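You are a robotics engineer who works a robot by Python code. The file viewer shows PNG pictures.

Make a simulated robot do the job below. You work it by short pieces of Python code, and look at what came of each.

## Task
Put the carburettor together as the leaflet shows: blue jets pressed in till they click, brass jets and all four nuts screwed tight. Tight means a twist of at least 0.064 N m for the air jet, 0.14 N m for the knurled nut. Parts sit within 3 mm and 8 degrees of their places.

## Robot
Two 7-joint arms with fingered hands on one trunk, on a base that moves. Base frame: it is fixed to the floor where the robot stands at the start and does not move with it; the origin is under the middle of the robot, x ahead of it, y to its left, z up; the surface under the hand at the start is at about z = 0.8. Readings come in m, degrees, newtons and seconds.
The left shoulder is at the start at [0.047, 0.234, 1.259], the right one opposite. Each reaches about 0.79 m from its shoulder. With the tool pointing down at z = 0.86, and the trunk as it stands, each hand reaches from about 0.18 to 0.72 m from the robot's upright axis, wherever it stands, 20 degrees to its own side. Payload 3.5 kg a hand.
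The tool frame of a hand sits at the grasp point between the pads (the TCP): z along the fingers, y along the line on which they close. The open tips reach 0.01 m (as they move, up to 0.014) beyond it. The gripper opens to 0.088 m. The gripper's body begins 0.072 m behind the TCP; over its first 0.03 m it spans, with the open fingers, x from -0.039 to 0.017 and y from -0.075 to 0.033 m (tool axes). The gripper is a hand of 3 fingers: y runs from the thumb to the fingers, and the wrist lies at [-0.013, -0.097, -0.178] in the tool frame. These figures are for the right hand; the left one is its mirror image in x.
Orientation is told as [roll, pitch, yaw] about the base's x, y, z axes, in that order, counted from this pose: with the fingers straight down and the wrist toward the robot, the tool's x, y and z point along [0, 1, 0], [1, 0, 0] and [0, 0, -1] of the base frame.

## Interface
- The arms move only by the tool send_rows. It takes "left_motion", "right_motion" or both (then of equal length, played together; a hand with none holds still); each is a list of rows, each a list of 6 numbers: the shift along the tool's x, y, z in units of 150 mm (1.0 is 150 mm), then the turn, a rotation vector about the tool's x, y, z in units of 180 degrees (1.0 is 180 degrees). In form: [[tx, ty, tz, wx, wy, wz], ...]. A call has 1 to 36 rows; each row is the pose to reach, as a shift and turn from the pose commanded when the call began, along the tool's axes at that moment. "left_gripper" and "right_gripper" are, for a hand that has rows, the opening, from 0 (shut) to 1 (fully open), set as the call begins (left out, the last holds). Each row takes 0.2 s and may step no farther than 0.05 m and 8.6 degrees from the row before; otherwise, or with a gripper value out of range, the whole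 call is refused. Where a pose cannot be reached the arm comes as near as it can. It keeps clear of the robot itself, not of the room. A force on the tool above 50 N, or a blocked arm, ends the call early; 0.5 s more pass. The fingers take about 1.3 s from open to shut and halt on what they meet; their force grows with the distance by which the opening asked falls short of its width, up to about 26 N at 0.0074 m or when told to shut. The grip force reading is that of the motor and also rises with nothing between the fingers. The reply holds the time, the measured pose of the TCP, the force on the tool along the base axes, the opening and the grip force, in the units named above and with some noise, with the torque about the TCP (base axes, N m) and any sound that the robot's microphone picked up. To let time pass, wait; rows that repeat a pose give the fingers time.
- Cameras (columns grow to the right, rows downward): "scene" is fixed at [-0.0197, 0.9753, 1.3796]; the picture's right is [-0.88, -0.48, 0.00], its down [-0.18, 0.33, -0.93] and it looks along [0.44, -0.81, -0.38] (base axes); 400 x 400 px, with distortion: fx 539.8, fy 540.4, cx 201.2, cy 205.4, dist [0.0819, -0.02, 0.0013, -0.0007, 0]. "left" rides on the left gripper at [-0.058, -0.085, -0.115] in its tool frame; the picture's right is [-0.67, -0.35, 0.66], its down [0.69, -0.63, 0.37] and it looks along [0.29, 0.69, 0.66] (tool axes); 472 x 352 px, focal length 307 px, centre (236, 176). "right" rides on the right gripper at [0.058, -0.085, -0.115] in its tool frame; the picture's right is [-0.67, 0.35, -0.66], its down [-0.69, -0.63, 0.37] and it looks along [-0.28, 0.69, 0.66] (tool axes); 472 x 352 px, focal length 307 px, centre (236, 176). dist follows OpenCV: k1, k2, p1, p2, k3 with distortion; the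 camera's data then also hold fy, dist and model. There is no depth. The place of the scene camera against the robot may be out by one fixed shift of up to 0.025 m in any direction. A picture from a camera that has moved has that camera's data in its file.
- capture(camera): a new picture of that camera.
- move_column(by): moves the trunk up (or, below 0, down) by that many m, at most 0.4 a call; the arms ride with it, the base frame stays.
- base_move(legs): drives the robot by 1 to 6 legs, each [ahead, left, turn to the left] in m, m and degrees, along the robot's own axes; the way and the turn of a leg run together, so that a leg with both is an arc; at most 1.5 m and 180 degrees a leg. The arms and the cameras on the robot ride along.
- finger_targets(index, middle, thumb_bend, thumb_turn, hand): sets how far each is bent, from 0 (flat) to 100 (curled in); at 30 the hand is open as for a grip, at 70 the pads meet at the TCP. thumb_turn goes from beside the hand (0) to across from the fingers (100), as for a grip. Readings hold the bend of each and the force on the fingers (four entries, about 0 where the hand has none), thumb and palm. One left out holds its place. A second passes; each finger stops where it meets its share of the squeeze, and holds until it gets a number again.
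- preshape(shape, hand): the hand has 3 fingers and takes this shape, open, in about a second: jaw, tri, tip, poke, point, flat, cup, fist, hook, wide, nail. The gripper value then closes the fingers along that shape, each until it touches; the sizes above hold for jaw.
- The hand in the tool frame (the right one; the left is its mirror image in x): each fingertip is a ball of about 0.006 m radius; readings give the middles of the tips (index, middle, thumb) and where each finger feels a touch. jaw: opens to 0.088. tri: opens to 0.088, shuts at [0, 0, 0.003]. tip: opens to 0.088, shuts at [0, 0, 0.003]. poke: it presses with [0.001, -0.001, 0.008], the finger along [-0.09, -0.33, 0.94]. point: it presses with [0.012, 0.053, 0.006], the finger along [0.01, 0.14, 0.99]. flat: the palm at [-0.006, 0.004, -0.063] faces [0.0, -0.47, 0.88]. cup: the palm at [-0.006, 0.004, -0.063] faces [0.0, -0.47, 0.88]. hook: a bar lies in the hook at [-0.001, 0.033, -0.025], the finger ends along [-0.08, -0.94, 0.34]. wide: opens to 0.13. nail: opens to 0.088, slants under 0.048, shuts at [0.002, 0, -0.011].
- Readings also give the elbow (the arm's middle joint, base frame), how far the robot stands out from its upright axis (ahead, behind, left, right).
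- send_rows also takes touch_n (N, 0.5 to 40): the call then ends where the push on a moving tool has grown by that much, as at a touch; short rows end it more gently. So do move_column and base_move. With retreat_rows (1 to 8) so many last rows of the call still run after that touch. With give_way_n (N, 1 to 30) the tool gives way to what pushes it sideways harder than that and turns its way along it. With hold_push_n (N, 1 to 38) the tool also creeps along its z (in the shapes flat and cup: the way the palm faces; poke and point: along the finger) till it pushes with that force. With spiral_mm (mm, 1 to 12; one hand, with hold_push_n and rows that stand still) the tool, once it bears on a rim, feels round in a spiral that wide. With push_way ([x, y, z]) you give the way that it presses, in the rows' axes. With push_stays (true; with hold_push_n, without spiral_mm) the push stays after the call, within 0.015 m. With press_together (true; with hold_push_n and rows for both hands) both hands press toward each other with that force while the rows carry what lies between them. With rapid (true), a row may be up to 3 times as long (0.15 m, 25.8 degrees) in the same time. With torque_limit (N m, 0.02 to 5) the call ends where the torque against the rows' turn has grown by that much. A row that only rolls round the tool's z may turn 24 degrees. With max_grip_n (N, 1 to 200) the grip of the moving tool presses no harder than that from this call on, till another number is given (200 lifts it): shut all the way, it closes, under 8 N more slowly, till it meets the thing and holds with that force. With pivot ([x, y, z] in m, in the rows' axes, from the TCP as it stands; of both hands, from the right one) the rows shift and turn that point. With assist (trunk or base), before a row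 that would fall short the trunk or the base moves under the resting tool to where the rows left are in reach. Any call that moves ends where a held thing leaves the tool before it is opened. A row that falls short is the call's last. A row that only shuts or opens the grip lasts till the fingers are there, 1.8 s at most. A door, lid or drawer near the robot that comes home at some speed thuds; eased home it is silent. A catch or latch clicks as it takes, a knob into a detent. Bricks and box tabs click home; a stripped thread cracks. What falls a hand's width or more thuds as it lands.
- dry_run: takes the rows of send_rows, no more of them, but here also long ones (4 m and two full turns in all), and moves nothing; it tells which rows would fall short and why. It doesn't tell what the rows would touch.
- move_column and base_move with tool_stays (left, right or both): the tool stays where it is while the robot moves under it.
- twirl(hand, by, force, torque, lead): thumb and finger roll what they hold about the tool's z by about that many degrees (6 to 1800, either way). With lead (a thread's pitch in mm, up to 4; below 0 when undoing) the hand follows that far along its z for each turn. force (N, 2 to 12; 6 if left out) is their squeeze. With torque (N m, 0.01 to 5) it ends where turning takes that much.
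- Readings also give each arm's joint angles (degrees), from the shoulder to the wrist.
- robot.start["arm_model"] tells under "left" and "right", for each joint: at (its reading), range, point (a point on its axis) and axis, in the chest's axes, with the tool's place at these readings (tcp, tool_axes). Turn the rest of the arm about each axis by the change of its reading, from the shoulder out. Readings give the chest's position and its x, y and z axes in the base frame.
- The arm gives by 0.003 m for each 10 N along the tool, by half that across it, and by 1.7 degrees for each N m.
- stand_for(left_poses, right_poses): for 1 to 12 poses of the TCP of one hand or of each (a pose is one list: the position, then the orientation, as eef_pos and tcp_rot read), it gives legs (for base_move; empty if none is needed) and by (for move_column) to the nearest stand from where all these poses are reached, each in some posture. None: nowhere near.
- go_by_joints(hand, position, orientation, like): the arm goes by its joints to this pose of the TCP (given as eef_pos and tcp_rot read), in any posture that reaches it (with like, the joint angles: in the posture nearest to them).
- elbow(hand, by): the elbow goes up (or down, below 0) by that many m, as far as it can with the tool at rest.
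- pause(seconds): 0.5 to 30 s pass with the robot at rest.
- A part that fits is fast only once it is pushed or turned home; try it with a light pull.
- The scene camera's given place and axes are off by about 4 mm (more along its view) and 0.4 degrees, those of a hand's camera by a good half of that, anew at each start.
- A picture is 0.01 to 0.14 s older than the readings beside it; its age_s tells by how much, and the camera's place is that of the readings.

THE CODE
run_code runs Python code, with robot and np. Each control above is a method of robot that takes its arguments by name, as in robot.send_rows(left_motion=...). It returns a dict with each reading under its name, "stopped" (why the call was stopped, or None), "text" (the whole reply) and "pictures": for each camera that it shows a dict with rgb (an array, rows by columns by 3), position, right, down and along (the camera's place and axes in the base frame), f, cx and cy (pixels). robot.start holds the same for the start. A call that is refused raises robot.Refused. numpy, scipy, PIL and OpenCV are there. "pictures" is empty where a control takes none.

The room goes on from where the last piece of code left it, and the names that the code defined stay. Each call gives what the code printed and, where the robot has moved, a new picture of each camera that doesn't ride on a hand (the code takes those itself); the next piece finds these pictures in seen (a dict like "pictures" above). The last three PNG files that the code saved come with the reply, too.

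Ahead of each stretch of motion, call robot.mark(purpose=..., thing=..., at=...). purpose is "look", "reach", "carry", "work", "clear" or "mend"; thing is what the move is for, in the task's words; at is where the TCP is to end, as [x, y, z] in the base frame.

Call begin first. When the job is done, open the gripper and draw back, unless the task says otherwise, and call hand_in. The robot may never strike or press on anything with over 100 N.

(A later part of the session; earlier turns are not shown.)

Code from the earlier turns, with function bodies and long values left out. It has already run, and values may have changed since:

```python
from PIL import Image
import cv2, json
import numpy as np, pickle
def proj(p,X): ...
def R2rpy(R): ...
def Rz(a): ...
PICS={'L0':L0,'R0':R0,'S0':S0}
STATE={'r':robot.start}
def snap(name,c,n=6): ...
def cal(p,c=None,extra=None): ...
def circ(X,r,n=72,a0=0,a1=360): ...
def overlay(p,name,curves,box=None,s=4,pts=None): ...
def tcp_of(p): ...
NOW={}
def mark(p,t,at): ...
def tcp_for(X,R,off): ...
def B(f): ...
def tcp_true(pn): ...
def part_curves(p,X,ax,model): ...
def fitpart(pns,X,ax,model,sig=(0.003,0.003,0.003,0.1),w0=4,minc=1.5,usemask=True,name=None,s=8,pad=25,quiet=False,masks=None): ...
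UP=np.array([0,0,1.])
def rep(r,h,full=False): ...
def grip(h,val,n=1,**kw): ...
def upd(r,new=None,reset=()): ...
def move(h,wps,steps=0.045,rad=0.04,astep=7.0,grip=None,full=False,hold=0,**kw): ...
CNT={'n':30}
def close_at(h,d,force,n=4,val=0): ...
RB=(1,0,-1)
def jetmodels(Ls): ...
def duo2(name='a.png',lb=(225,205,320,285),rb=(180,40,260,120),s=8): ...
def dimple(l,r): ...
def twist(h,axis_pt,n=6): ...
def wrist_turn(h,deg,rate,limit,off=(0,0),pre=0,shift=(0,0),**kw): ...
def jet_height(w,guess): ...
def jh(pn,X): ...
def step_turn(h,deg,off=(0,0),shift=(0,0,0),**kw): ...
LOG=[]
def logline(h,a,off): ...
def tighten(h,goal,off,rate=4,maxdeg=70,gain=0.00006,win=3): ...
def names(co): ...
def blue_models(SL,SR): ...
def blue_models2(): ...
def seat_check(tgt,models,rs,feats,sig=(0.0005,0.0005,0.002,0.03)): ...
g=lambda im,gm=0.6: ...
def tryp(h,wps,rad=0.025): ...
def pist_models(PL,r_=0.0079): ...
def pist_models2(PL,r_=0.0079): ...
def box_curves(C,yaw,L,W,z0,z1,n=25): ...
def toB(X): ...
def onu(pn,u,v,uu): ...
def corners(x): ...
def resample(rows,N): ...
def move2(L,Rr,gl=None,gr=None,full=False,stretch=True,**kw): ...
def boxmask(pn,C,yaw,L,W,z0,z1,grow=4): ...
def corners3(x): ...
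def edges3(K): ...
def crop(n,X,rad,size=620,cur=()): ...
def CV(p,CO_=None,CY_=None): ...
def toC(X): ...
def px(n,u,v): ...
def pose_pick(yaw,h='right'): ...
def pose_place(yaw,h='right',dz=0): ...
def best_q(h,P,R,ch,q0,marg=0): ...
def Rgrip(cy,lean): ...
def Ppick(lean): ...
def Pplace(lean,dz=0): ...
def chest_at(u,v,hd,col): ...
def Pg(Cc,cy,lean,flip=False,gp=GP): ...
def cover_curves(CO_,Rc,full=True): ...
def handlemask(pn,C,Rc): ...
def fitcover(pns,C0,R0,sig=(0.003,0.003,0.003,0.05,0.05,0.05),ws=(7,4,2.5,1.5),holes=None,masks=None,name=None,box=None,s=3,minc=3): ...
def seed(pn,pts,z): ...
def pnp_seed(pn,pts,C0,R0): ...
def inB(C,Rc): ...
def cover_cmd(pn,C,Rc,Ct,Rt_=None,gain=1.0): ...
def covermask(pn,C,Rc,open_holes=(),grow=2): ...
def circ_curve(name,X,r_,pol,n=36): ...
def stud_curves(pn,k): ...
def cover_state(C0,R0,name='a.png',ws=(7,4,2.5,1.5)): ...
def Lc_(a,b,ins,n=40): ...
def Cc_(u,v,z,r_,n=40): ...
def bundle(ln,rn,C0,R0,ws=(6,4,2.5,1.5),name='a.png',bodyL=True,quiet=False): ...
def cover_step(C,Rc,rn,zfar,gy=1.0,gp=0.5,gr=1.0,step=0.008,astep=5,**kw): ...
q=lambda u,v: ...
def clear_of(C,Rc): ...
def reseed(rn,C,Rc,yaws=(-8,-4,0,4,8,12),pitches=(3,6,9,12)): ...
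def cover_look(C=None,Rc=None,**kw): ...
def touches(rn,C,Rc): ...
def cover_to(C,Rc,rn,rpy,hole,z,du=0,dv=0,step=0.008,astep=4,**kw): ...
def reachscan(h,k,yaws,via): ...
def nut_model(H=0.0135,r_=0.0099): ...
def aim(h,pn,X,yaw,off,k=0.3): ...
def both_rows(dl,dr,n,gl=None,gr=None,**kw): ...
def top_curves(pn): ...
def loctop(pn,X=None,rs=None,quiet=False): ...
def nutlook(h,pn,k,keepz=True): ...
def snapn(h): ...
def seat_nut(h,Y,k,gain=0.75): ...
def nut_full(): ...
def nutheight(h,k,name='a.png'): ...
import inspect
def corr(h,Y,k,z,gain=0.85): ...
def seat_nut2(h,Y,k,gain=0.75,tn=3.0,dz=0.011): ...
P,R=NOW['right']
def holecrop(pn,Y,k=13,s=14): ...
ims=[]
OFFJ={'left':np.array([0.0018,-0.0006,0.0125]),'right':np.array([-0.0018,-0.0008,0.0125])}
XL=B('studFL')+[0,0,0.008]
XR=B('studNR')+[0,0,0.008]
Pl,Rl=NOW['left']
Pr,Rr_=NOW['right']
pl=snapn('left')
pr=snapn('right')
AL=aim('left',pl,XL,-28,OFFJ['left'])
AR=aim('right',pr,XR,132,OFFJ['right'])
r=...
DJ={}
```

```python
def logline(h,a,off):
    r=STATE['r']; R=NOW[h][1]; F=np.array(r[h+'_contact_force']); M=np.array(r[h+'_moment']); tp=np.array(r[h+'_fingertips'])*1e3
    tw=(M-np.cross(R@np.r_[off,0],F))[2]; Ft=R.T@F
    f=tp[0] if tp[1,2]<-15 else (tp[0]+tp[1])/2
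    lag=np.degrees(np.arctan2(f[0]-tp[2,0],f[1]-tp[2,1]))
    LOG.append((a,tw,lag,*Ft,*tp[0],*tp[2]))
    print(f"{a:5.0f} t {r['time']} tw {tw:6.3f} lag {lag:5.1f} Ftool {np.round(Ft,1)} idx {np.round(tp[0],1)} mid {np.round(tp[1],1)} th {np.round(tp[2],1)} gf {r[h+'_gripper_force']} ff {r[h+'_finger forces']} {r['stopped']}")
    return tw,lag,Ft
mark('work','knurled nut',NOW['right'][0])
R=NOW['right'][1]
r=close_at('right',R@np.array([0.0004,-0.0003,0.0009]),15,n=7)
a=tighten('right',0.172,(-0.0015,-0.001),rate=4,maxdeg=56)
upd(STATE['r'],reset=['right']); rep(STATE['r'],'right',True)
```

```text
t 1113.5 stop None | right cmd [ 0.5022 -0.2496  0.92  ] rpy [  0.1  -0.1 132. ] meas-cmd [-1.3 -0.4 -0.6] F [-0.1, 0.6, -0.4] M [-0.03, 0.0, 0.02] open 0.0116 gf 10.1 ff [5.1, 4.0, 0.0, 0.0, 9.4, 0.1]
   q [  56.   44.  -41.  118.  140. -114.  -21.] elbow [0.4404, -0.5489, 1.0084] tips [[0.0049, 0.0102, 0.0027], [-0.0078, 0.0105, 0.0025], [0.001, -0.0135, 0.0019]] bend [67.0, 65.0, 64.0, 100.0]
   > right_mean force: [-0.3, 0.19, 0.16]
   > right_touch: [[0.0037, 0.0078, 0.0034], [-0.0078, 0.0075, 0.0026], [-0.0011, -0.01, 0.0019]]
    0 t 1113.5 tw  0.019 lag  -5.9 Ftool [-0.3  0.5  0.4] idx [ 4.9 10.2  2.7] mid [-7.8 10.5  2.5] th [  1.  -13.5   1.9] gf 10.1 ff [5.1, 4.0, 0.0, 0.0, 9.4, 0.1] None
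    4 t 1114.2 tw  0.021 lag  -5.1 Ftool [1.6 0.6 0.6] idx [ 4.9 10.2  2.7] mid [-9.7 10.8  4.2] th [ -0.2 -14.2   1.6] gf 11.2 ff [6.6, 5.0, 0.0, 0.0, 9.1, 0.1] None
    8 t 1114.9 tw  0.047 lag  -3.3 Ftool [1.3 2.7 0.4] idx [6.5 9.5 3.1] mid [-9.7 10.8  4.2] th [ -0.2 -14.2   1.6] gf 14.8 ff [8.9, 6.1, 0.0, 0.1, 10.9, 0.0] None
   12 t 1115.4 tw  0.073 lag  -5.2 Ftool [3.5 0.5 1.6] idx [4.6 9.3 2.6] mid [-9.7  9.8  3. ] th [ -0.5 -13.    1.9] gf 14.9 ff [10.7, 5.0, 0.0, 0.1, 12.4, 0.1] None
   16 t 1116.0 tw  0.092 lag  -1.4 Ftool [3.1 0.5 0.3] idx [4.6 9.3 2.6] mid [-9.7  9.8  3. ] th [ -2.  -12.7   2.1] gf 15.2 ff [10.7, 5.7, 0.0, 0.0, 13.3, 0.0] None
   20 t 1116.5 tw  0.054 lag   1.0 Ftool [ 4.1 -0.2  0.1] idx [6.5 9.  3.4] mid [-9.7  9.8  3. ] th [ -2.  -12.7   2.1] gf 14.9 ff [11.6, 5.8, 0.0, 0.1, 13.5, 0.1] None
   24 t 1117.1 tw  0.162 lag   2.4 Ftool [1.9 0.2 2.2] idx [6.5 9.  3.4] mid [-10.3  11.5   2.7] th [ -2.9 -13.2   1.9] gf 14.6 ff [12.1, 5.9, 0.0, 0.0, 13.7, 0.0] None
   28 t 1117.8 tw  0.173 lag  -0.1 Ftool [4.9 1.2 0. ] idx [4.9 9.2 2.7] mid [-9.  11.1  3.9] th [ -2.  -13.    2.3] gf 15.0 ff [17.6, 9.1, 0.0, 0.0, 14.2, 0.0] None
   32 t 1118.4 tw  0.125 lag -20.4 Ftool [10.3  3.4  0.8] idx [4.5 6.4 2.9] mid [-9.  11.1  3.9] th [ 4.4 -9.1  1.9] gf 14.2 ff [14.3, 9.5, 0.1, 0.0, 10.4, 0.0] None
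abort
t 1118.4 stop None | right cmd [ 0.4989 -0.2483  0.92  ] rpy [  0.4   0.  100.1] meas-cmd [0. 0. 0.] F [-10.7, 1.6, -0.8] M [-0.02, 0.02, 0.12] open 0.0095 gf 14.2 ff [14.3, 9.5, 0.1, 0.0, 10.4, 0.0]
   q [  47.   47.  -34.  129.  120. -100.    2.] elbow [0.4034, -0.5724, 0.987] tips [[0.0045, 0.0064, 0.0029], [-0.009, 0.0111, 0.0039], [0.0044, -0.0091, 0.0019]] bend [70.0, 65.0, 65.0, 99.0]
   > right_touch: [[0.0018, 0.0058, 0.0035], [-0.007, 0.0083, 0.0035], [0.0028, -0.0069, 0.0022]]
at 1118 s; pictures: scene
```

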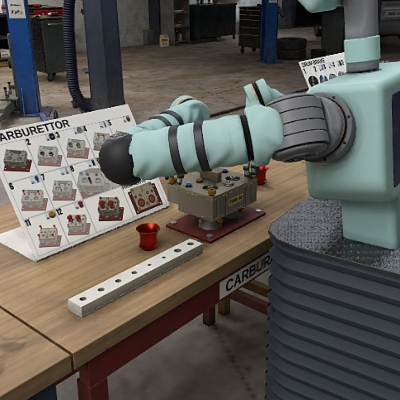

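```python
mark('clear','knurled nut',NOW['right'][0])
r=grip('right',0.38,2); upd(r,reset=['right'])
def turn_limit(h,deg,lim,off,rate=2.5,**kw):
    c=np.array([off[0],off[1],0.]); n=int(np.ceil(deg/rate)); rows=[]
    for i in range(1,n+1):
        a=deg*i/n; t=c-Rz(a)@c; rows.append([float(x) for x in [t[0]/0.15,t[1]/0.15,0,0,0,a/180]])
    y0=R2rpy(NOW[h][1])[2]
    r=robot.send_rows(**{h+'_motion':rows},torque_limit=lim,**kw); upd(r,reset=[h]); rep(r,h,True)
    logline(h,y0-R2rpy(NOW[h][1])[2],off); return r
mark('work','knurled nut',NOW['left'][0])
R=NOW['left'][1]
r=close_at('left',R@np.array([-0.0003,0.0007,0.0019]),20,n=7); logline('left',0,(0.0018,-0.0006))
r=turn_limit('left',44,0.16,(0.0018,-0.0006))
```

```text
t 1120.8 stop None | right cmd [ 0.4989 -0.2483  0.92  ] rpy [  0.4   0.  100.1] meas-cmd [-1.1  0.2 -0. ] F [0.7, -0.8, -0.2] M [-0.02, 0.0, 0.0] open 0.0339 gf 0.0 ff [0.0, 0.1, 0.1, 0.1, 0.0, 0.1]
   q [  47.   47.  -34.  130.  120. -100.    2.] elbow [0.4014, -0.5728, 0.9868] tips [[0.0051, 0.0231, 0.0027], [-0.0091, 0.023, 0.0034], [-0.0008, -0.0226, 0.0033]] bend [55.0, 55.0, 55.0, 100.0]
   > right_mean force: [-0.42, 0.23, 0.59]
t 1122.6 stop None | left cmd [ 0.661  -0.1243  0.9186] rpy [  0.1   0.  -28.1] meas-cmd [-1.7 -1.1 -0. ] F [0.0, -1.2, 3.0] M [-0.03, 0.02, -0.06] open 0.0086 gf 11.3 ff [5.9, 4.2, 0.0, 0.0, 8.9, 0.0]
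   q [ 74.  48. -63. 120.  74. -92.  91.] elbow [0.5453, 0.2173, 1.0806] tips [[-0.005, 0.0094, 0.0033], [0.0093, 0.0107, 0.0036], [0.001, -0.0141, 0.002]] bend [67.0, 65.0, 64.0, 100.0]
   > left_mean force: [0.21, -0.36, 2.42]
   > left_touch: [[-0.0036, 0.0057, 0.0045], [0.0078, 0.0095, 0.0043], [-0.0001, -0.0097, 0.0027]]
    0 t 1122.6 tw -0.060 lag   2.7 Ftool [-1.1  0.6 -3. ] idx [-5.   9.4  3.3] mid [ 9.3 10.7  3.6] th [  1.  -14.1   2. ] gf 11.3 ff [5.9, 4.2, 0.0, 0.0, 8.9, 0.0] None
t 1126.6 stop None | left cmd [ 0.6546 -0.1265  0.916 ] rpy [ -0.3   0.1 -72. ] meas-cmd [0. 0. 0.] F [-7.7, -3.7, -2.8] M [0.03, -0.02, -0.06] open 0.0035 gf 20.1 ff [20.0, 14.0, 0.0, 0.0, 13.3, 0.0]
   q [ 70.  52. -58. 110.  95. -68.  22.] elbow [0.5332, 0.2377, 1.0777] tips [[-0.0028, 0.0003, 0.0011], [0.0092, 0.006, 0.0018], [-0.0063, -0.0028, 0.0009]] bend [72.0, 71.0, 69.0, 98.0]
   > left_touch: [[-0.0005, 0.0026, 0.0028], [0.0084, 0.005, 0.0038], [-0.0026, -0.0052, 0.0022]]
   44 t 1126.6 tw -0.063 lag  57.9 Ftool [-8.5  1.1  2.8] idx [-2.8  0.3  1.1] mid [9.2 6.  1.8] th [-6.3 -2.8  0.9] gf 20.1 ff [20.0, 14.0, 0.0, 0.0, 13.3, 0.0] None
at 1127 s; pictures: scene
```

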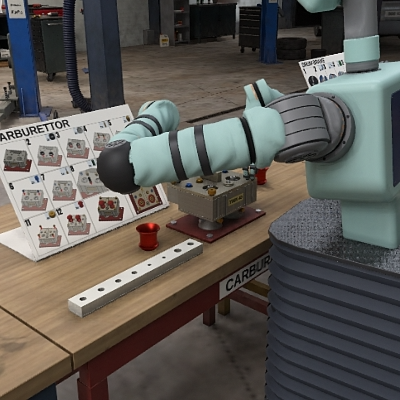

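```python
mark('mend','knurled nut',NOW['left'][0])
r=grip('left',0.38,2); upd(r,reset=['left']); rep(r,'left',True)
Y,Pt,Rt=nutheight('left','studFL','a.png'); pl=f"Ln{CNT['n']}"
Y,Pt,Rt=nutheight('right','studNR','b.png'); pr=f"Rn{CNT['n']}"
P,R=NOW['left']; print(tryp('left',[(P+[0.005,0.002,0.003],R),(P+[0.005,0.002,0.003],-120)]))
P,R=NOW['right']; print(tryp('right',[(P,R),(P,60)]))
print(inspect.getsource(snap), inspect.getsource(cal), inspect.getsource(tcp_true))
```

```text
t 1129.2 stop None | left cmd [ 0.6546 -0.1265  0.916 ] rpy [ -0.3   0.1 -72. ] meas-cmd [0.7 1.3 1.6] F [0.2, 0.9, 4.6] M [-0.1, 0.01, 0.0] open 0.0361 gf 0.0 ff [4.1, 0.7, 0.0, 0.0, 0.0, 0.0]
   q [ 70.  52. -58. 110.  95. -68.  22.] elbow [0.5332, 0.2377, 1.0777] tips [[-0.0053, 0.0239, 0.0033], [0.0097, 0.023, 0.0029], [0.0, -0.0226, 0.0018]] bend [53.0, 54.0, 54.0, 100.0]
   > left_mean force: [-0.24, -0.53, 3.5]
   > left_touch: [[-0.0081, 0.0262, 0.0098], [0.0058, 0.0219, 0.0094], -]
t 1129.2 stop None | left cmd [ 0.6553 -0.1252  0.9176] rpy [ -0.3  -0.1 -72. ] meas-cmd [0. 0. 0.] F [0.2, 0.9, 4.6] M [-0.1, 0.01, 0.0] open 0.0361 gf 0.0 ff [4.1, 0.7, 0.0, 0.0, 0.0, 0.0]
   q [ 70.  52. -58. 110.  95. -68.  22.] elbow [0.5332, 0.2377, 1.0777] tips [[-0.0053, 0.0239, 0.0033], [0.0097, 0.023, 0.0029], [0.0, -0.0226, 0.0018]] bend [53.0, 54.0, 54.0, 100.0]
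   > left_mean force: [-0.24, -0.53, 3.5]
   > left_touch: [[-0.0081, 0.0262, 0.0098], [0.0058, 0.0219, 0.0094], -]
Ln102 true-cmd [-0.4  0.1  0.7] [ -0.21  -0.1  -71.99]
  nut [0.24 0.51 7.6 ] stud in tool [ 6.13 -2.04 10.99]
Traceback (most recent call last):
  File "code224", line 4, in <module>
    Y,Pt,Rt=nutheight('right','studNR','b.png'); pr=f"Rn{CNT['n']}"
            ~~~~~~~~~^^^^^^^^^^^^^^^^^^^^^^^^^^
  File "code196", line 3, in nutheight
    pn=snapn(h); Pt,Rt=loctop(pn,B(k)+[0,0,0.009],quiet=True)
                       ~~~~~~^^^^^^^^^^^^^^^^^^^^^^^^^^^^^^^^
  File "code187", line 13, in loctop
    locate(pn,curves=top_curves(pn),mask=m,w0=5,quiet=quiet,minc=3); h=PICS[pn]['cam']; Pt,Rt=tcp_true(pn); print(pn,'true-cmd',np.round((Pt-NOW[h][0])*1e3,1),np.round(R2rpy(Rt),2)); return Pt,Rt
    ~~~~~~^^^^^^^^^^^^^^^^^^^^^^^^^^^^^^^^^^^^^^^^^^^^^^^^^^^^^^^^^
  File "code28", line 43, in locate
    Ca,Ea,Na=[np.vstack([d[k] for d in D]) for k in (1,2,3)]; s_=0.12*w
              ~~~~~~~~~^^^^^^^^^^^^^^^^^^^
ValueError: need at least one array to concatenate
at 1129 s; pictures: scene, a.png
```

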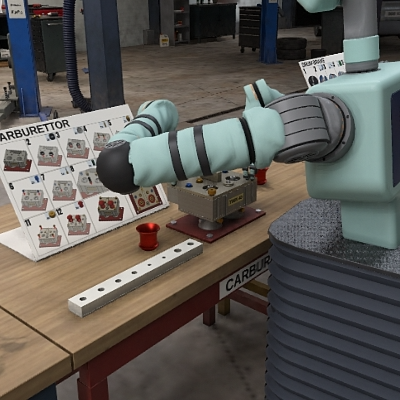

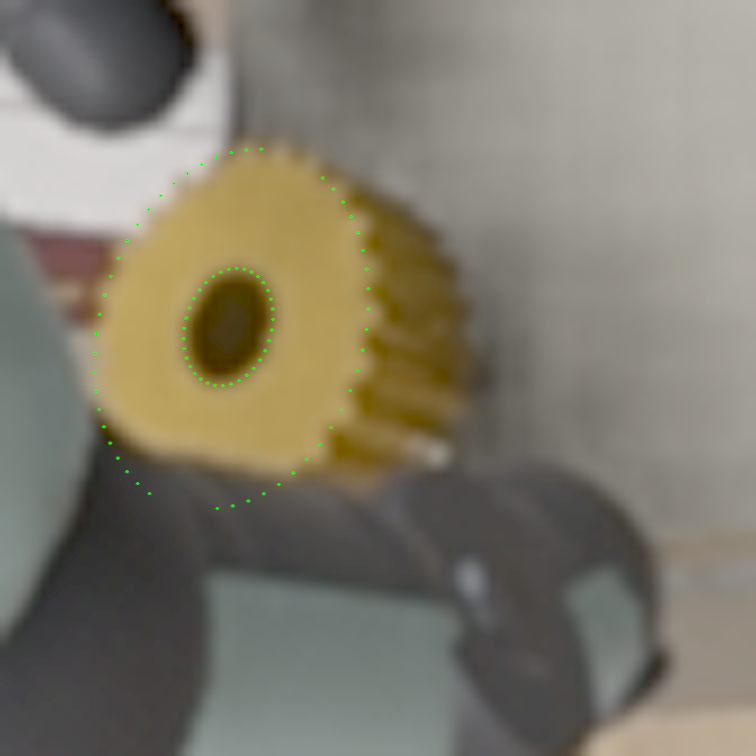

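```python
def nut_tool(h,guess,pn=None,show=None):
    pn=pn or snapn(h); Pt,Rt=tcp_true(pn)
    Y,ax=fitpart([pn],Pt+Rt@np.array(guess),UP,[('c',0.0097,0.0135,-70,70,-1,(1.,0,0)),('c',0.0033,0.0135,0,360,1),('c',0.0099,0.0135,110,250,-1,RB)],sig=(0.002,0.002,0.0001,0.002),w0=5,usemask=False,quiet=True)
    if show:
        p=cal(pn); uv=proj(p,Y)[0]
        Image.fromarray(g(overlay(pn,None,[c[0] for c in part_curves(p,Y,ax,nut_model())],box=np.r_[np.round(uv)-42,np.round(uv)+42],s=7),0.6)).save(show)
    return Rt.T@(Y-Pt),Pt
TG={'left':np.array([0.0008,-0.0006,0.0132]),'right':np.array([-0.0012,-0.0008,0.0126])}
P,R=NOW['left']; d=np.array([0.00613,-0.00204,0.01099])-TG['left']; d[2]=-0.0022
print(tryp('left',[(P+R@d,R),(P+R@d,-120)]), tryp('right',[(NOW['right'][0]+[0.004,0,0],R2rpy(NOW['right'][1])[2]),(NOW['right'][0]+[0.004,0,0],62)]))
mark('mend','knurled nut',P+R@d)
r=move('left',[(P+[0,0,0.002]+R@d*[0.2,0.2,0],R),(P+R@(d*[0.9,0.9,1]),R)],0.003,rad=0.001,full=True)
Y,Pt,Rt=nutheight('left','studFL','a.png'); pl=f"Ln{CNT['n']}"
s=Rt.T@(B('studFL')+[0,0,0.008]-Pt); print(nut_tool('left',s,pl))
```

```text
(5, 'every row is in reach') (5, 'every row is in reach')
t 1130.1 stop None | left cmd [ 0.6601 -0.1221  0.9201] rpy [ -0.2  -0.1 -72. ] meas-cmd [2.2 1.3 1.3] F [-0.4, 0.5, -0.3] M [-0.01, 0.01, -0.01] open 0.0338 gf 0.0 ff [0.0, 0.1, 0.0, 0.0, 0.0, 0.1]
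   q [ 70.  52. -57. 110.  96. -69.  21.] elbow [0.5321, 0.2435, 1.0774] tips [[-0.0059, 0.0233, 0.0046], [0.0102, 0.0223, 0.003], [0.0, -0.0226, 0.0018]] bend [54.0, 55.0, 54.0, 100.0]
Ln104 true-cmd [1.2 2.  1.3] [  0.29  -0.07 -71.9 ]
  nut [0.28 0.59 7.7 ] stud in tool [-1.52  0.8  14.07]
(array([-0.0012,  0.0001,  0.0141]), array([ 0.6612, -0.1201,  0.9214]))
at 1130 s; pictures: scene, a.png
```

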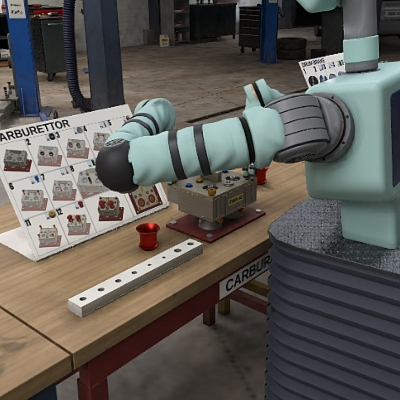

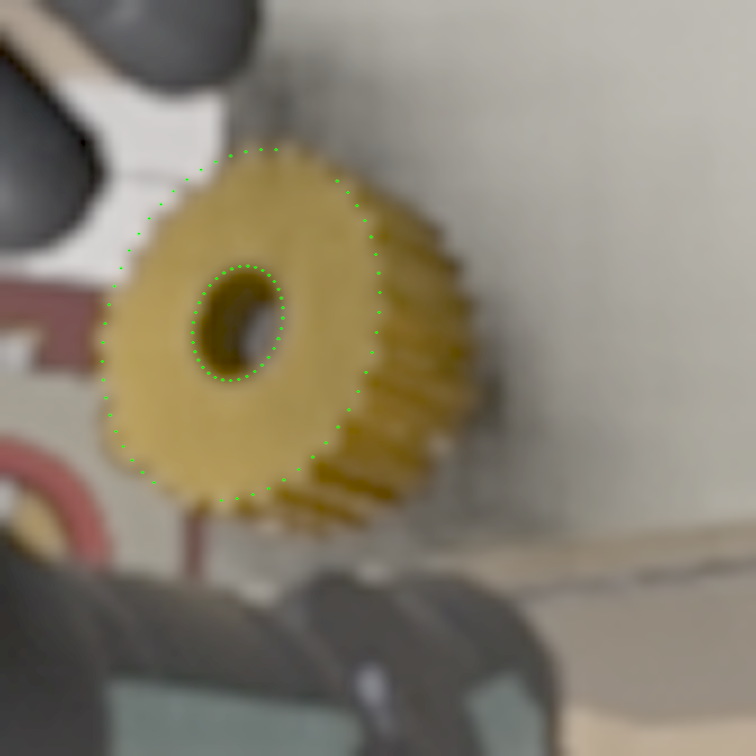

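```python
TG={'left':np.array([0.0003,-0.0003,0.0135]),'right':np.array([-0.0014,-0.001,0.0126])}
def zread(h,r):
    p=robot.capture(camera=h)['pictures'][h]; p['cam']=h; return (tcp_of(p)[0][2]+r[h+'_eef_pos'][2])/2
def servo_turn(h,cur,zref,goal=0.165,rate=4,maxdeg=44,kx=0.6):
    """cur: nut bottom in tool when the TCP read zref"""
    LOG.clear(); tg=TG[h]; off=tg[:2]; a=0; cur=np.array(cur); z0=cur[2]; zf=z0; sh=np.zeros(3); r=STATE['r']
    while True:
        zf=zf-sh[2]*0.7; zf+=0.45*(z0+zread(h,r)-zref-zf)
        cur,_=nut_tool(h,np.r_[cur[:2],zf]); tw,lag,Ft=logline(h,a,cur[:2]); print('        nut in tool',np.round(cur*1e3,1))
        if r['stopped'] or abs(lag-LOG[0][2])>14 and LOG[-1][2]<LOG[0][2] or np.linalg.norm(Ft)>12 or abs(cur[0]-tg[0])>0.003: print('abort'); break
        if 'crack' in r['text']: print(r['text']); break
        if len(LOG)>1 and (tw+LOG[-2][1])/2>=goal-0.015:
            S=[tw]
            for i in range(3):
                q=robot.pause(seconds=0.5); R=NOW[h][1]; S.append((np.array(q[h+'_moment'])-np.cross(R@np.r_[cur[:2],0],np.array(q[h+'_mean force'])))[2])
            print('        held',np.round(S,3),round(np.mean(S),3))
            if np.mean(S)>=goal: print('goal'); break
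        if a>=maxdeg: break
        sh=np.r_[np.clip(kx*(cur[0]-tg[0]),-0.0008,0.0008),np.clip(np.sign(Ft[1])*max(abs(Ft[1])-1.5,0)*0.00012,-0.0004,0.0004),np.clip(0.3*(zf-tg[2]),-0.0004,0.0004)]
        r=step_turn(h,rate,off,shift=sh); a+=rate
    upd(STATE['r'],reset=[h]); return a
zref=zread('left',STATE['r']); cur=np.array([-0.0013,0.0003,0.0141])
mark('work','knurled nut',NOW['left'][0])
R=NOW['left'][1]
r=close_at('left',R@np.array([-0.0012,0.0004,0.0003]),16,n=7)
a=servo_turn('left',cur,zref)
```

```text
t 1132.0 stop None | left cmd [ 0.6595 -0.1226  0.9198] rpy [ -0.1  -0.1 -72. ] meas-cmd [ 2.3  1.1 -0.1] F [-0.7, 0.1, 0.2] M [-0.02, -0.01, 0.0] open 0.0124 gf 11.5 ff [6.0, 2.8, 0.0, 0.0, 8.4, 0.1]
   q [ 70.  52. -57. 110.  96. -69.  21.] elbow [0.5337, 0.2397, 1.0787] tips [[-0.0051, 0.0125, 0.0032], [0.0084, 0.0064, 0.0036], [0.001, -0.015, 0.0027]] bend [65.0, 70.0, 62.0, 100.0]
   > left_mean force: [0.15, 0.15, 0.14]
   > left_touch: [[-0.0031, 0.0086, 0.003], [0.0064, 0.0058, 0.0027], [-0.0003, -0.0111, 0.0016]]
    0 t 1132.0 tw  0.000 lag   1.5 Ftool [-0.6 -0.3 -0.2] idx [-5.1 12.5  3.2] mid [8.4 6.4 3.6] th [  1.  -15.    2.7] gf 11.5 ff [6.0, 2.8, 0.0, 0.0, 8.4, 0.1] None
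        nut in tool [-1.6 -0.1 13.3]
    4 t 1132.7 tw  0.004 lag   1.5 Ftool [ 3.1 -2.   1. ] idx [-5.1 12.5  3.2] mid [8.4 6.4 3.6] th [  1.  -15.    2.7] gf 16.3 ff [6.6, 4.0, 0.0, 0.1, 10.9, 0.1] None
        nut in tool [-1.6 -0.4 13. ]
    8 t 1133.3 tw  0.043 lag   1.4 Ftool [ 5.7 -0.7 -0.5] idx [-5.1 12.5  3.2] mid [8.4 7.  1.5] th [  1.1 -13.5   1.9] gf 15.5 ff [10.0, 7.0, 0.0, 0.1, 13.4, 0.0] None
        nut in tool [-2.4 -0.3 12.5]
   12 t 1133.9 tw  0.026 lag   3.4 Ftool [ 7.3 -1.8 -0.6] idx [-5.1 12.5  3.2] mid [8.6 5.8 2.6] th [  0.4 -13.6   2.5] gf 16.1 ff [9.9, 7.1, 0.0, 0.1, 13.6, 0.1] None
        nut in tool [-2.5 -0.2 12.6]
   16 t 1134.4 tw  0.034 lag  10.1 Ftool [ 8.2 -2.   0.1] idx [-4.1 12.8  3.1] mid [9.  6.5 1.6] th [ -1.5 -12.5   1.7] gf 15.9 ff [9.7, 7.2, 0.0, 0.1, 13.4, 0.0] None
        nut in tool [-2.4  0.1 12.8]
   20 t 1134.8 tw  0.085 lag  11.5 Ftool [11.2 -1.6  0.1] idx [-4.1 12.8  3.1] mid [10.1  6.3  3.1] th [ -1.5 -12.5   1.7] gf 16.1 ff [9.7, 9.0, 0.0, 0.0, 12.4, 0.0] None
        nut in tool [-2.2 -0.1 12.7]
   24 t 1135.5 tw  0.111 lag  11.6 Ftool [14.2 -2.8  1. ] idx [-4.1 12.8  3.1] mid [10.   5.5  3.8] th [ -1.5 -12.5   1.7] gf 15.7 ff [9.8, 12.1, 0.1, 0.1, 13.0, 0.1] None
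        nut in tool [-2.2 -0.4 12.6]
abort
at 1135 s; pictures: scene
```

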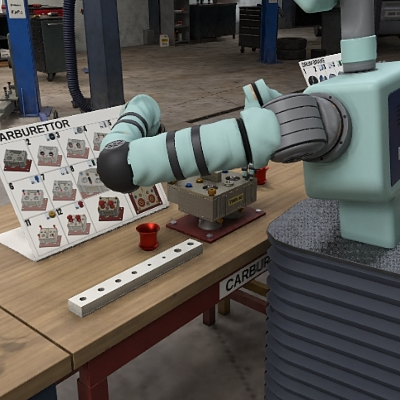

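```python
def turn_on(h,cur,goal=0.165,rate=4,maxdeg=24,f0=5.0):
    LOG.clear(); a=0; cur=np.array(cur); r=STATE['r']; lag0=None
    while True:
        cur,_=nut_tool(h,cur); tw,lag,Ft=logline(h,a,cur[:2]); print('        nut in tool',np.round(cur*1e3,1))
        lagm=max(l[2] for l in LOG)
        if r['stopped'] or lagm-lag>12 or lag>30 or np.linalg.norm(Ft)>18: print('abort'); break
        if 'crack' in r['text']: print(r['text']); break
        if len(LOG)>1 and (tw+LOG[-2][1])/2>=goal-0.015:
            S=[tw]
            for i in range(3):
                q=robot.pause(seconds=0.5); R=NOW[h][1]; S.append((np.array(q[h+'_moment'])-np.cross(R@np.r_[cur[:2],0],np.array(q[h+'_mean force'])))[2])
            print('        held',np.round(S,3),round(np.mean(S),3))
            if np.mean(S)>=goal: print('goal'); break
        if a>=maxdeg: break
        sh=np.r_[np.clip(np.sign(Ft[0])*max(abs(Ft[0])-f0,0)*0.0001,-0.0006,0.0006),np.clip(np.sign(Ft[1])*max(abs(Ft[1])-1.5,0)*0.00012,-0.0004,0.0004),0]
        r=step_turn(h,rate,cur[:2],shift=sh); a+=rate
    upd(STATE['r'],reset=[h]); return a
a=turn_on('left',[-0.0022,-0.0004,0.0126],maxdeg=24)
```

```text
0 t 1135.5 tw  0.111 lag  11.6 Ftool [14.2 -2.7  1. ] idx [-4.1 12.8  3.1] mid [10.   5.5  3.8] th [ -1.5 -12.5   1.7] gf 15.7 ff [9.8, 12.1, 0.1, 0.1, 13.0, 0.1] None
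        nut in tool [-2.2 -0.3 12.6]
    4 t 1136.0 tw  0.170 lag  10.9 Ftool [13.  -3.6  0.2] idx [-4.9 11.6  2.7] mid [10.   5.5  3.8] th [ -1.5 -12.5   1.7] gf 16.1 ff [9.5, 11.5, 0.0, 0.0, 13.5, 0.0] None
        nut in tool [-2.2 -0.2 12.6]
    8 t 1136.6 tw  0.120 lag  10.9 Ftool [12.  -2.6 -0.1] idx [-4.9 11.6  2.7] mid [10.   5.5  3.8] th [ -1.5 -12.5   1.7] gf 16.0 ff [10.4, 11.5, 0.0, 0.0, 13.3, 0.1] None
        nut in tool [-2.4 -0.3 12.6]
   12 t 1137.2 tw  0.134 lag   8.8 Ftool [ 8.5 -2.8  0.5] idx [-4.9 11.6  2.7] mid [8.5 6.  3.6] th [ -1.5 -12.5   1.7] gf 16.3 ff [9.5, 8.2, 0.0, 0.0, 13.4, 0.1] None
        nut in tool [-2.9 -0.7 12.6]
   16 t 1137.9 tw  0.081 lag  11.4 Ftool [ 5.4 -1.6  1. ] idx [-4.2 11.7  3.2] mid [10.3  6.9  2.7] th [ -1.6 -13.8   2.1] gf 15.5 ff [9.3, 5.8, 0.0, 0.0, 13.4, 0.0] None
        nut in tool [-2.2 -1.3 12.6]
   20 t 1138.4 tw  0.145 lag  11.4 Ftool [ 7.2 -1.7  1.2] idx [-4.2 11.7  3.2] mid [10.3  6.9  2.7] th [ -1.6 -13.8   2.1] gf 15.7 ff [9.9, 6.3, 0.1, 0.0, 14.0, 0.1] None
        nut in tool [-1.9 -1.6 12.6]
   24 t 1138.9 tw  0.147 lag  11.6 Ftool [ 4.5 -4.3  0.2] idx [-4.2 11.7  3.2] mid [9.4 5.8 3.3] th [ -2.  -13.6   2. ] gf 16.2 ff [9.7, 5.8, 0.0, 0.1, 15.4, 0.0] None
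        nut in tool [-2.2 -1.8 12.6]
at 1139 s; pictures: scene
```

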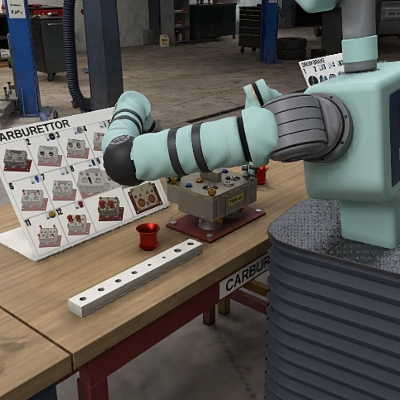

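```python
from scipy.ndimage import map_coordinates
def knurl(pn,guess,zs=(0.007,0.009,0.011),span=42):
    h=PICS[pn]['cam']; cur,_=nut_tool(h,guess,pn); Pt,Rt=tcp_true(pn); p=cal(pn)
    cam=Rt.T@(p['position']-Pt); a0=np.arctan2(cam[1]-cur[1],cam[0]-cur[0]); sg=1 if h=='right' else -1
    an=a0+np.radians(np.arange(-70,70.1,0.5)); lum=p['rgb'].astype(float)@[0.5,0.5,0]
    prof=0
    for z in zs:
        X=Pt+(Rt@np.stack([cur[0]+0.0097*np.cos(an),cur[1]+0.0097*np.sin(an),np.full_like(an,cur[2]-z)])).T
        uv=proj(p,X); prof=prof+map_coordinates(lum,[uv[:,1],uv[:,0]],order=3,mode='nearest')
    return np.degrees(an-a0),prof/len(zs),R2rpy(Rt)[2]
n1=CNT['n']; rows=[]
for i in range(n1-13,n1+1):
    pn=f'Ln{i}'
    an,pr_,yaw=knurl(pn,[-0.0022,-0.0004,0.0126]); from scipy.ndimage import gaussian_filter1d as gf1
    hp=(pr_-gf1(pr_,12))/gf1(pr_,12); rows.append(np.tile(np.clip(128+hp*600,0,255),(12,1))); print(pn,round(yaw,1))
Image.fromarray(cv2.resize(np.vstack(rows).astype(np.uint8),None,fx=4,fy=3,interpolation=cv2.INTER_NEAREST)).save('a.png')
ims=[]
for i in (n1-12,n1-6,n1-1,n1):
    p=cal(f'Ln{i}'); ims.append(g(overlay(f'Ln{i}',None,[],box=(225,195,315,285),s=4),0.6))
Image.fromarray(np.hstack(ims)).save('b.png')
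```

```text
Ln105 -72.0
Ln106 -76.0
Ln107 -79.9
Ln108 -84.0
Ln109 -88.1
Ln110 -91.6
Ln111 -95.8
Ln112 -95.8
Ln113 -99.6
Ln114 -103.9
Ln115 -107.8
Ln116 -112.0
Ln117 -115.9
Ln118 -119.8
at 1139 s; pictures: a.png, b.png
```

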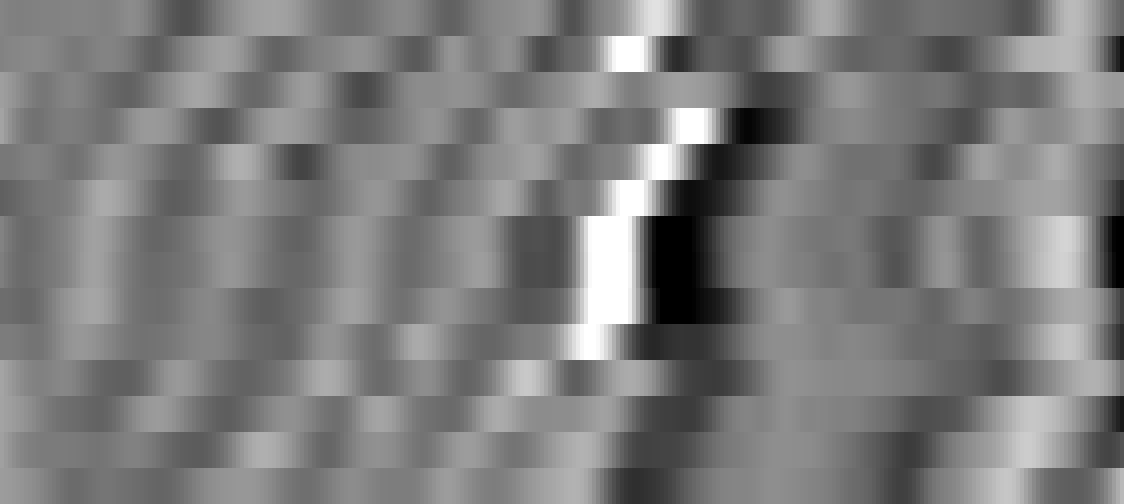

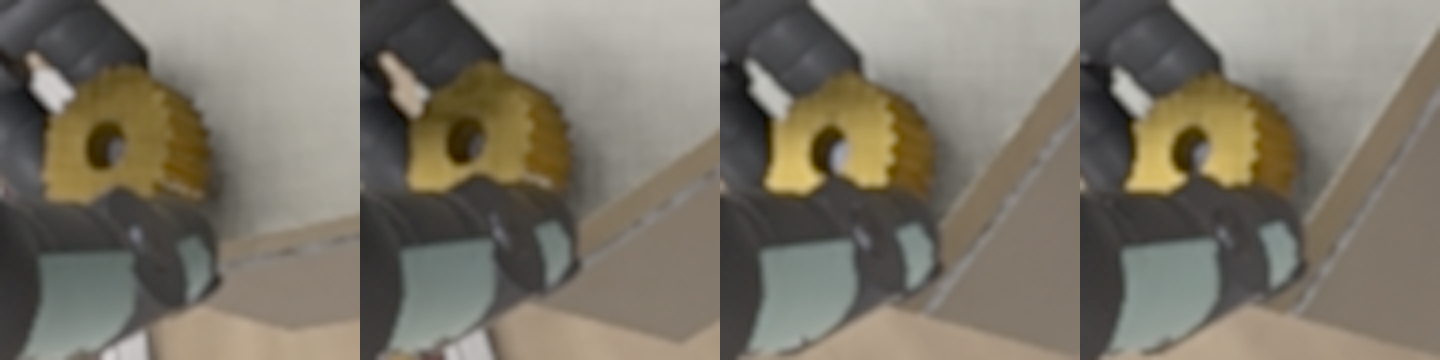

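```python
P,R=NOW['left']; print(tryp('left',[(P,-146)]), STATE['r']['left_joint angles'])
r=step_turn('left',2,(-0.0022,-0.0015),shift=(0,-0.0004,0),max_grip_n=22)
a=turn_on('left',[-0.0022,-0.0015,0.0126],goal=0.165,rate=3.5,maxdeg=21,f0=7)
```

```text
(4, 'every row is in reach') [73.6, 42.5, -54.8, 88.2, 134.7, -93.0, -32.0]
    0 t 1139.5 tw  0.074 lag   5.1 Ftool [-3.1 -4.4  0.9] idx [-7.4 10.9  3.2] mid [9.4 5.8 3.1] th [ -0.9 -13.1   2.6] gf 21.7 ff [10.3, 7.6, 0.0, 0.0, 18.8, 0.1] None
        nut in tool [-1.9 -1.5 12.6]
    4 t 1140.0 tw  0.102 lag   2.5 Ftool [ 0.5 -3.4  0.7] idx [-7.8  9.   1.9] mid [10.   7.7  2.8] th [  0.2 -12.1   1.7] gf 22.3 ff [12.3, 13.8, 0.1, 0.0, 18.1, 0.0] None
        nut in tool [-0.4 -0.7 12.6]
    7 t 1140.5 tw  0.150 lag   4.2 Ftool [-1.5 -3.4  0.3] idx [-8.7  8.8  3.2] mid [10.   7.2  3. ] th [ -0.9 -13.3   1.3] gf 22.1 ff [12.2, 12.4, 0.1, 0.0, 19.1, 0.0] None
        nut in tool [-0.4 -0.7 12.6]
   10 t 1141.0 tw  0.113 lag   8.5 Ftool [-1.5 -3.7 -0.4] idx [-7.9 10.   3.7] mid [10.   7.2  3. ] th [ -2.  -11.8   2.1] gf 22.0 ff [13.3, 12.7, 0.0, 0.0, 19.5, 0.0] None
        nut in tool [-1.  -0.8 12.6]
   14 t 1141.6 tw  0.185 lag  11.6 Ftool [ 1.1 -2.7 -0.1] idx [-9.   9.4  2. ] mid [10.   6.   2.8] th [ -3.6 -12.2   2.5] gf 22.3 ff [12.6, 12.6, 0.0, 0.1, 20.5, 0.0] None
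        nut in tool [-1.5 -0.7 12.6]
   18 t 1142.2 tw  0.186 lag  12.6 Ftool [ 3.5 -3.   1. ] idx [-9.   9.4  2. ] mid [10.7  6.1  2.6] th [ -3.6 -12.2   2.5] gf 21.9 ff [12.6, 16.9, 0.0, 0.0, 21.2, 0.1] None
        nut in tool [-1.4 -0.5 12.6]
        held [0.186 0.186 0.084 0.134] 0.148
   21 t 1144.4 tw  0.236 lag   8.7 Ftool [ 1.3 -2.9  0.4] idx [-9.5 10.9  3. ] mid [8.7 6.6 3.4] th [ -3.6 -12.2   2.5] gf 22.2 ff [13.5, 19.5, 0.0, 0.0, 22.2, 0.1] None
        nut in tool [-1.7 -0.9 12.6]
        held [0.236 0.145 0.151 0.132] 0.166
goal
at 1146 s; pictures: scene
```

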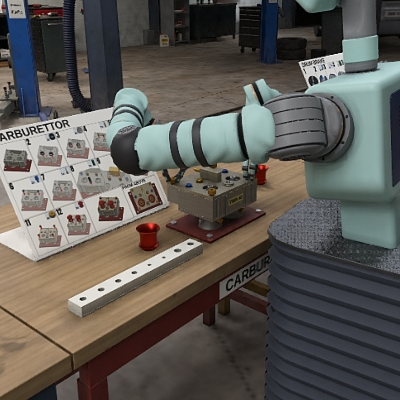

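```python
def phase(pn,guess):
    an,pr_,yaw=knurl(pn,guess); hp=(pr_-gf1(pr_,14))/gf1(pr_,14); return an,hp,yaw
def knurl_img(pns,guess,name='a.png'):
    rows=[]
    for pn in pns:
        an,hp,yaw=phase(pn,guess); rows.append(np.tile(np.clip(128+hp*600,0,255),(12,1)))
        m=(an>-62)&(an<2) if PICS[pn]['cam']=='left' else (an<62)&(an>-2)
        Pt,Rt=tcp_true(pn); c=np.sum(hp[m]*np.hanning(m.sum())*np.exp(1j*np.radians(an[m])*24))
        print(pn,'yaw',round(yaw,1),'amp',round(abs(c),2),'nut angle mod 15',round((np.degrees(np.angle(c))/24-yaw)%15,1))
    Image.fromarray(cv2.resize(np.vstack(rows).astype(np.uint8),None,fx=4,fy=3,interpolation=cv2.INTER_NEAREST)).save(name)
knurl_img([f'Ln{i}' for i in range(104,CNT['n']+1)],[-0.0015,-0.0006,0.0126])
print(STATE['r']['left_joint angles'])
```

```text
Ln104 yaw -71.9 amp 1.54 nut angle mod 15 5.4
Ln105 yaw -72.0 amp 0.99 nut angle mod 15 5.4
Ln106 yaw -76.0 amp 1.31 nut angle mod 15 4.0
Ln107 yaw -79.9 amp 1.57 nut angle mod 15 3.3
Ln108 yaw -84.0 amp 1.37 nut angle mod 15 4.9
Ln109 yaw -88.1 amp 1.61 nut angle mod 15 3.9
Ln110 yaw -91.6 amp 1.32 nut angle mod 15 7.5
Ln111 yaw -95.8 amp 1.3 nut angle mod 15 9.6
Ln112 yaw -95.8 amp 1.23 nut angle mod 15 9.6
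Ln113 yaw -99.6 amp 1.09 nut angle mod 15 11.7
Ln114 yaw -103.9 amp 0.9 nut angle mod 15 13.5
Ln115 yaw -107.8 amp 1.16 nut angle mod 15 1.8
Ln116 yaw -112.0 amp 1.09 nut angle mod 15 0.8
Ln117 yaw -115.9 amp 1.25 nut angle mod 15 3.3
Ln118 yaw -119.8 amp 0.64 nut angle mod 15 3.7
Ln119 yaw -121.6 amp 0.76 nut angle mod 15 4.2
Ln120 yaw -125.2 amp 1.01 nut angle mod 15 3.0
Ln121 yaw -128.7 amp 0.96 nut angle mod 15 7.2
Ln122 yaw -132.2 amp 0.46 nut angle mod 15 3.8
Ln123 yaw -135.6 amp 0.79 nut angle mod 15 8.2
Ln124 yaw -139.1 amp 1.17 nut angle mod 15 9.6
Ln125 yaw -142.8 amp 0.69 nut angle mod 15 13.2
[78.0, 36.6, -57.1, 77.6, 147.7, -111.2, -46.2]
at 1146 s; pictures: a.png
```

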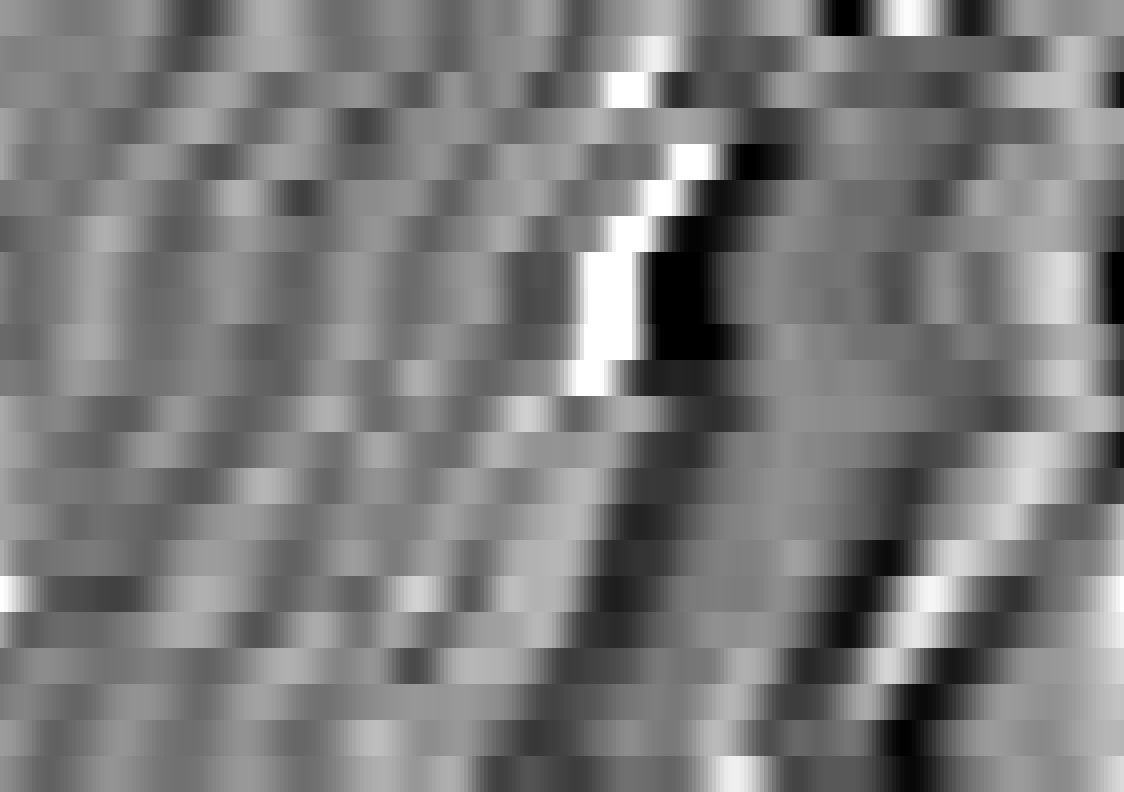

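```python
mark('clear','knurled nut',NOW['left'][0])
r=grip('left',0.38,2); upd(r,reset=['left','right'])
cr,Ptr=nut_tool('right',[-0.0045,-0.001,NOW['right'][0][2]-0.9073],show='b.png'); print('right nut in tool',cr*1e3)
cl,Ptl=nut_tool('left',[-0.0015,-0.001,NOW['left'][0][2]-0.9073+0.0005]); print('left',cl*1e3)
TG={'left':np.array([-0.0008,-0.0005,0.0133]),'right':np.array([-0.0008,-0.001,0.0128])}
Pl,Rl=NOW['left']; Pr,Rr_=NOW['right']
XNR=Pr+Rr_@cr; XNL=Pl+Rl@cl+B('studNL')-B('studFL')
TR_=tcp_for(XNR,128,TG['right']); TL_=tcp_for(XNL,-85,TG['left'])
WR=[(Pr+Rr_@(cr-TG['right'])*[1,1,0]+[0,0,0.001],Rr_),(TR_+[0,0,0.001],128)]
WL=[(Pl+[0,0,0.024],Rl),(TL_+[0,0,0.024],-85),(TL_+[0,0,0.001],-85)]
print(TL_,TR_,tryp('left',WL+[(TL_,-135)]),tryp('right',WR+[(TR_,75)]))
mark('reach','knurled nuts',TL_)
r=move2((WL,[0.012,0.03,0.007],7.4,0.012),(WR,[0.003,0.02],7.4,0.002),full=True)
upd(r,reset=['left','right'])
Y,Pt,Rt=nutheight('left','studNL','a.png'); cl,_=nut_tool('left',Rt.T@(B('studNL')+[0,0,0.008]-Pt),f"Ln{CNT['n']}"); print('left',cl*1e3)
Y,Pt,Rt=nutheight('right','studNR','b.png'); cr,_=nut_tool('right',Rt.T@(B('studNR')+[0,0,0.008]-Pt),f"Rn{CNT['n']}"); print('right',cr*1e3)
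```

```text
t 1147.5 stop None | left cmd [ 0.6606 -0.1201  0.9205] rpy [   0.3    0.1 -142.7] meas-cmd [-0.4  0.8  1.2] F [0.2, -0.3, -0.7] M [0.02, 0.02, 0.02] open 0.0347 gf 0.0 ff [0.1, 0.0, 0.0, 0.0, 0.1, 0.0]
   q [  78.   37.  -57.   78.  148. -111.  -46.] elbow [0.5668, 0.1543, 1.0778] tips [[-0.0043, 0.0226, 0.0028], [0.0083, 0.0234, 0.0031], [-0.0004, -0.0243, 0.0014]] bend [55.0, 55.0, 55.0, 100.0]
   > left_mean force: [0.5, 0.85, -0.49]
right nut in tool [-4.744  -0.3869 12.3954]
left [ 0.3377  0.8608 14.8577]
[ 0.5373 -0.0943  0.9201] [ 0.5015 -0.2477  0.9201] (10, 'every row is in reach') (8, 'every row is in reach')
t 1151.6 stop None | left cmd [ 0.5373 -0.0947  0.9214] rpy [ -0.1  -0.  -85.1] meas-cmd [-0.1 -1.2  1. ] F [0.5, 1.1, -0.4] M [0.0, 0.01, 0.0] open 0.0347 gf 0.1 ff [0.0, 0.2, 0.1, 0.1, 0.0, 0.0]
   q [ 64.  61. -56. 134.  96. -68.  23.] elbow [0.5041, 0.2854, 1.0751] tips [[-0.0043, 0.0226, 0.0028], [0.0085, 0.0216, 0.0026], [-0.0004, -0.0243, 0.0014]] bend [55.0, 55.0, 55.0, 100.0]
t 1151.6 stop None | right cmd [ 0.5023 -0.2478  0.9211] rpy [  0.    0.1 128. ] meas-cmd [ 2.9 -0.5  0.3] F [-0.5, 0.6, 0.7] M [0.04, 0.0, 0.01] open 0.034 gf 0.0 ff [0.0, 0.2, 0.0, 0.1, 0.1, 0.0]
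   q [  55.   44.  -40.  119.  138. -113.  -18.] elbow [0.4393, -0.5516, 1.0029] tips [[0.0051, 0.0231, 0.0027], [-0.0091, 0.023, 0.0034], [-0.0008, -0.0226, 0.0033]] bend [55.0, 55.0, 55.0, 100.0]
Ln128 true-cmd [-0.9  0.7 -0.4] [ -0.27  -0.09 -85.12]
  nut [0.23 0.34 7.08] stud in tool [ 0.66 -0.08 14.63]
left [ 0.4444 -1.0733 14.637 ]
Rn129 true-cmd [0.  0.8 0.2] [ -0.03   0.22 127.95]
  nut [-0.15  0.11  8.02] stud in tool [ 0.8   0.32 14.32]
right [ 0.8245  0.528  14.3248]
at 1152 s; pictures: scene, a.png, b.png
```

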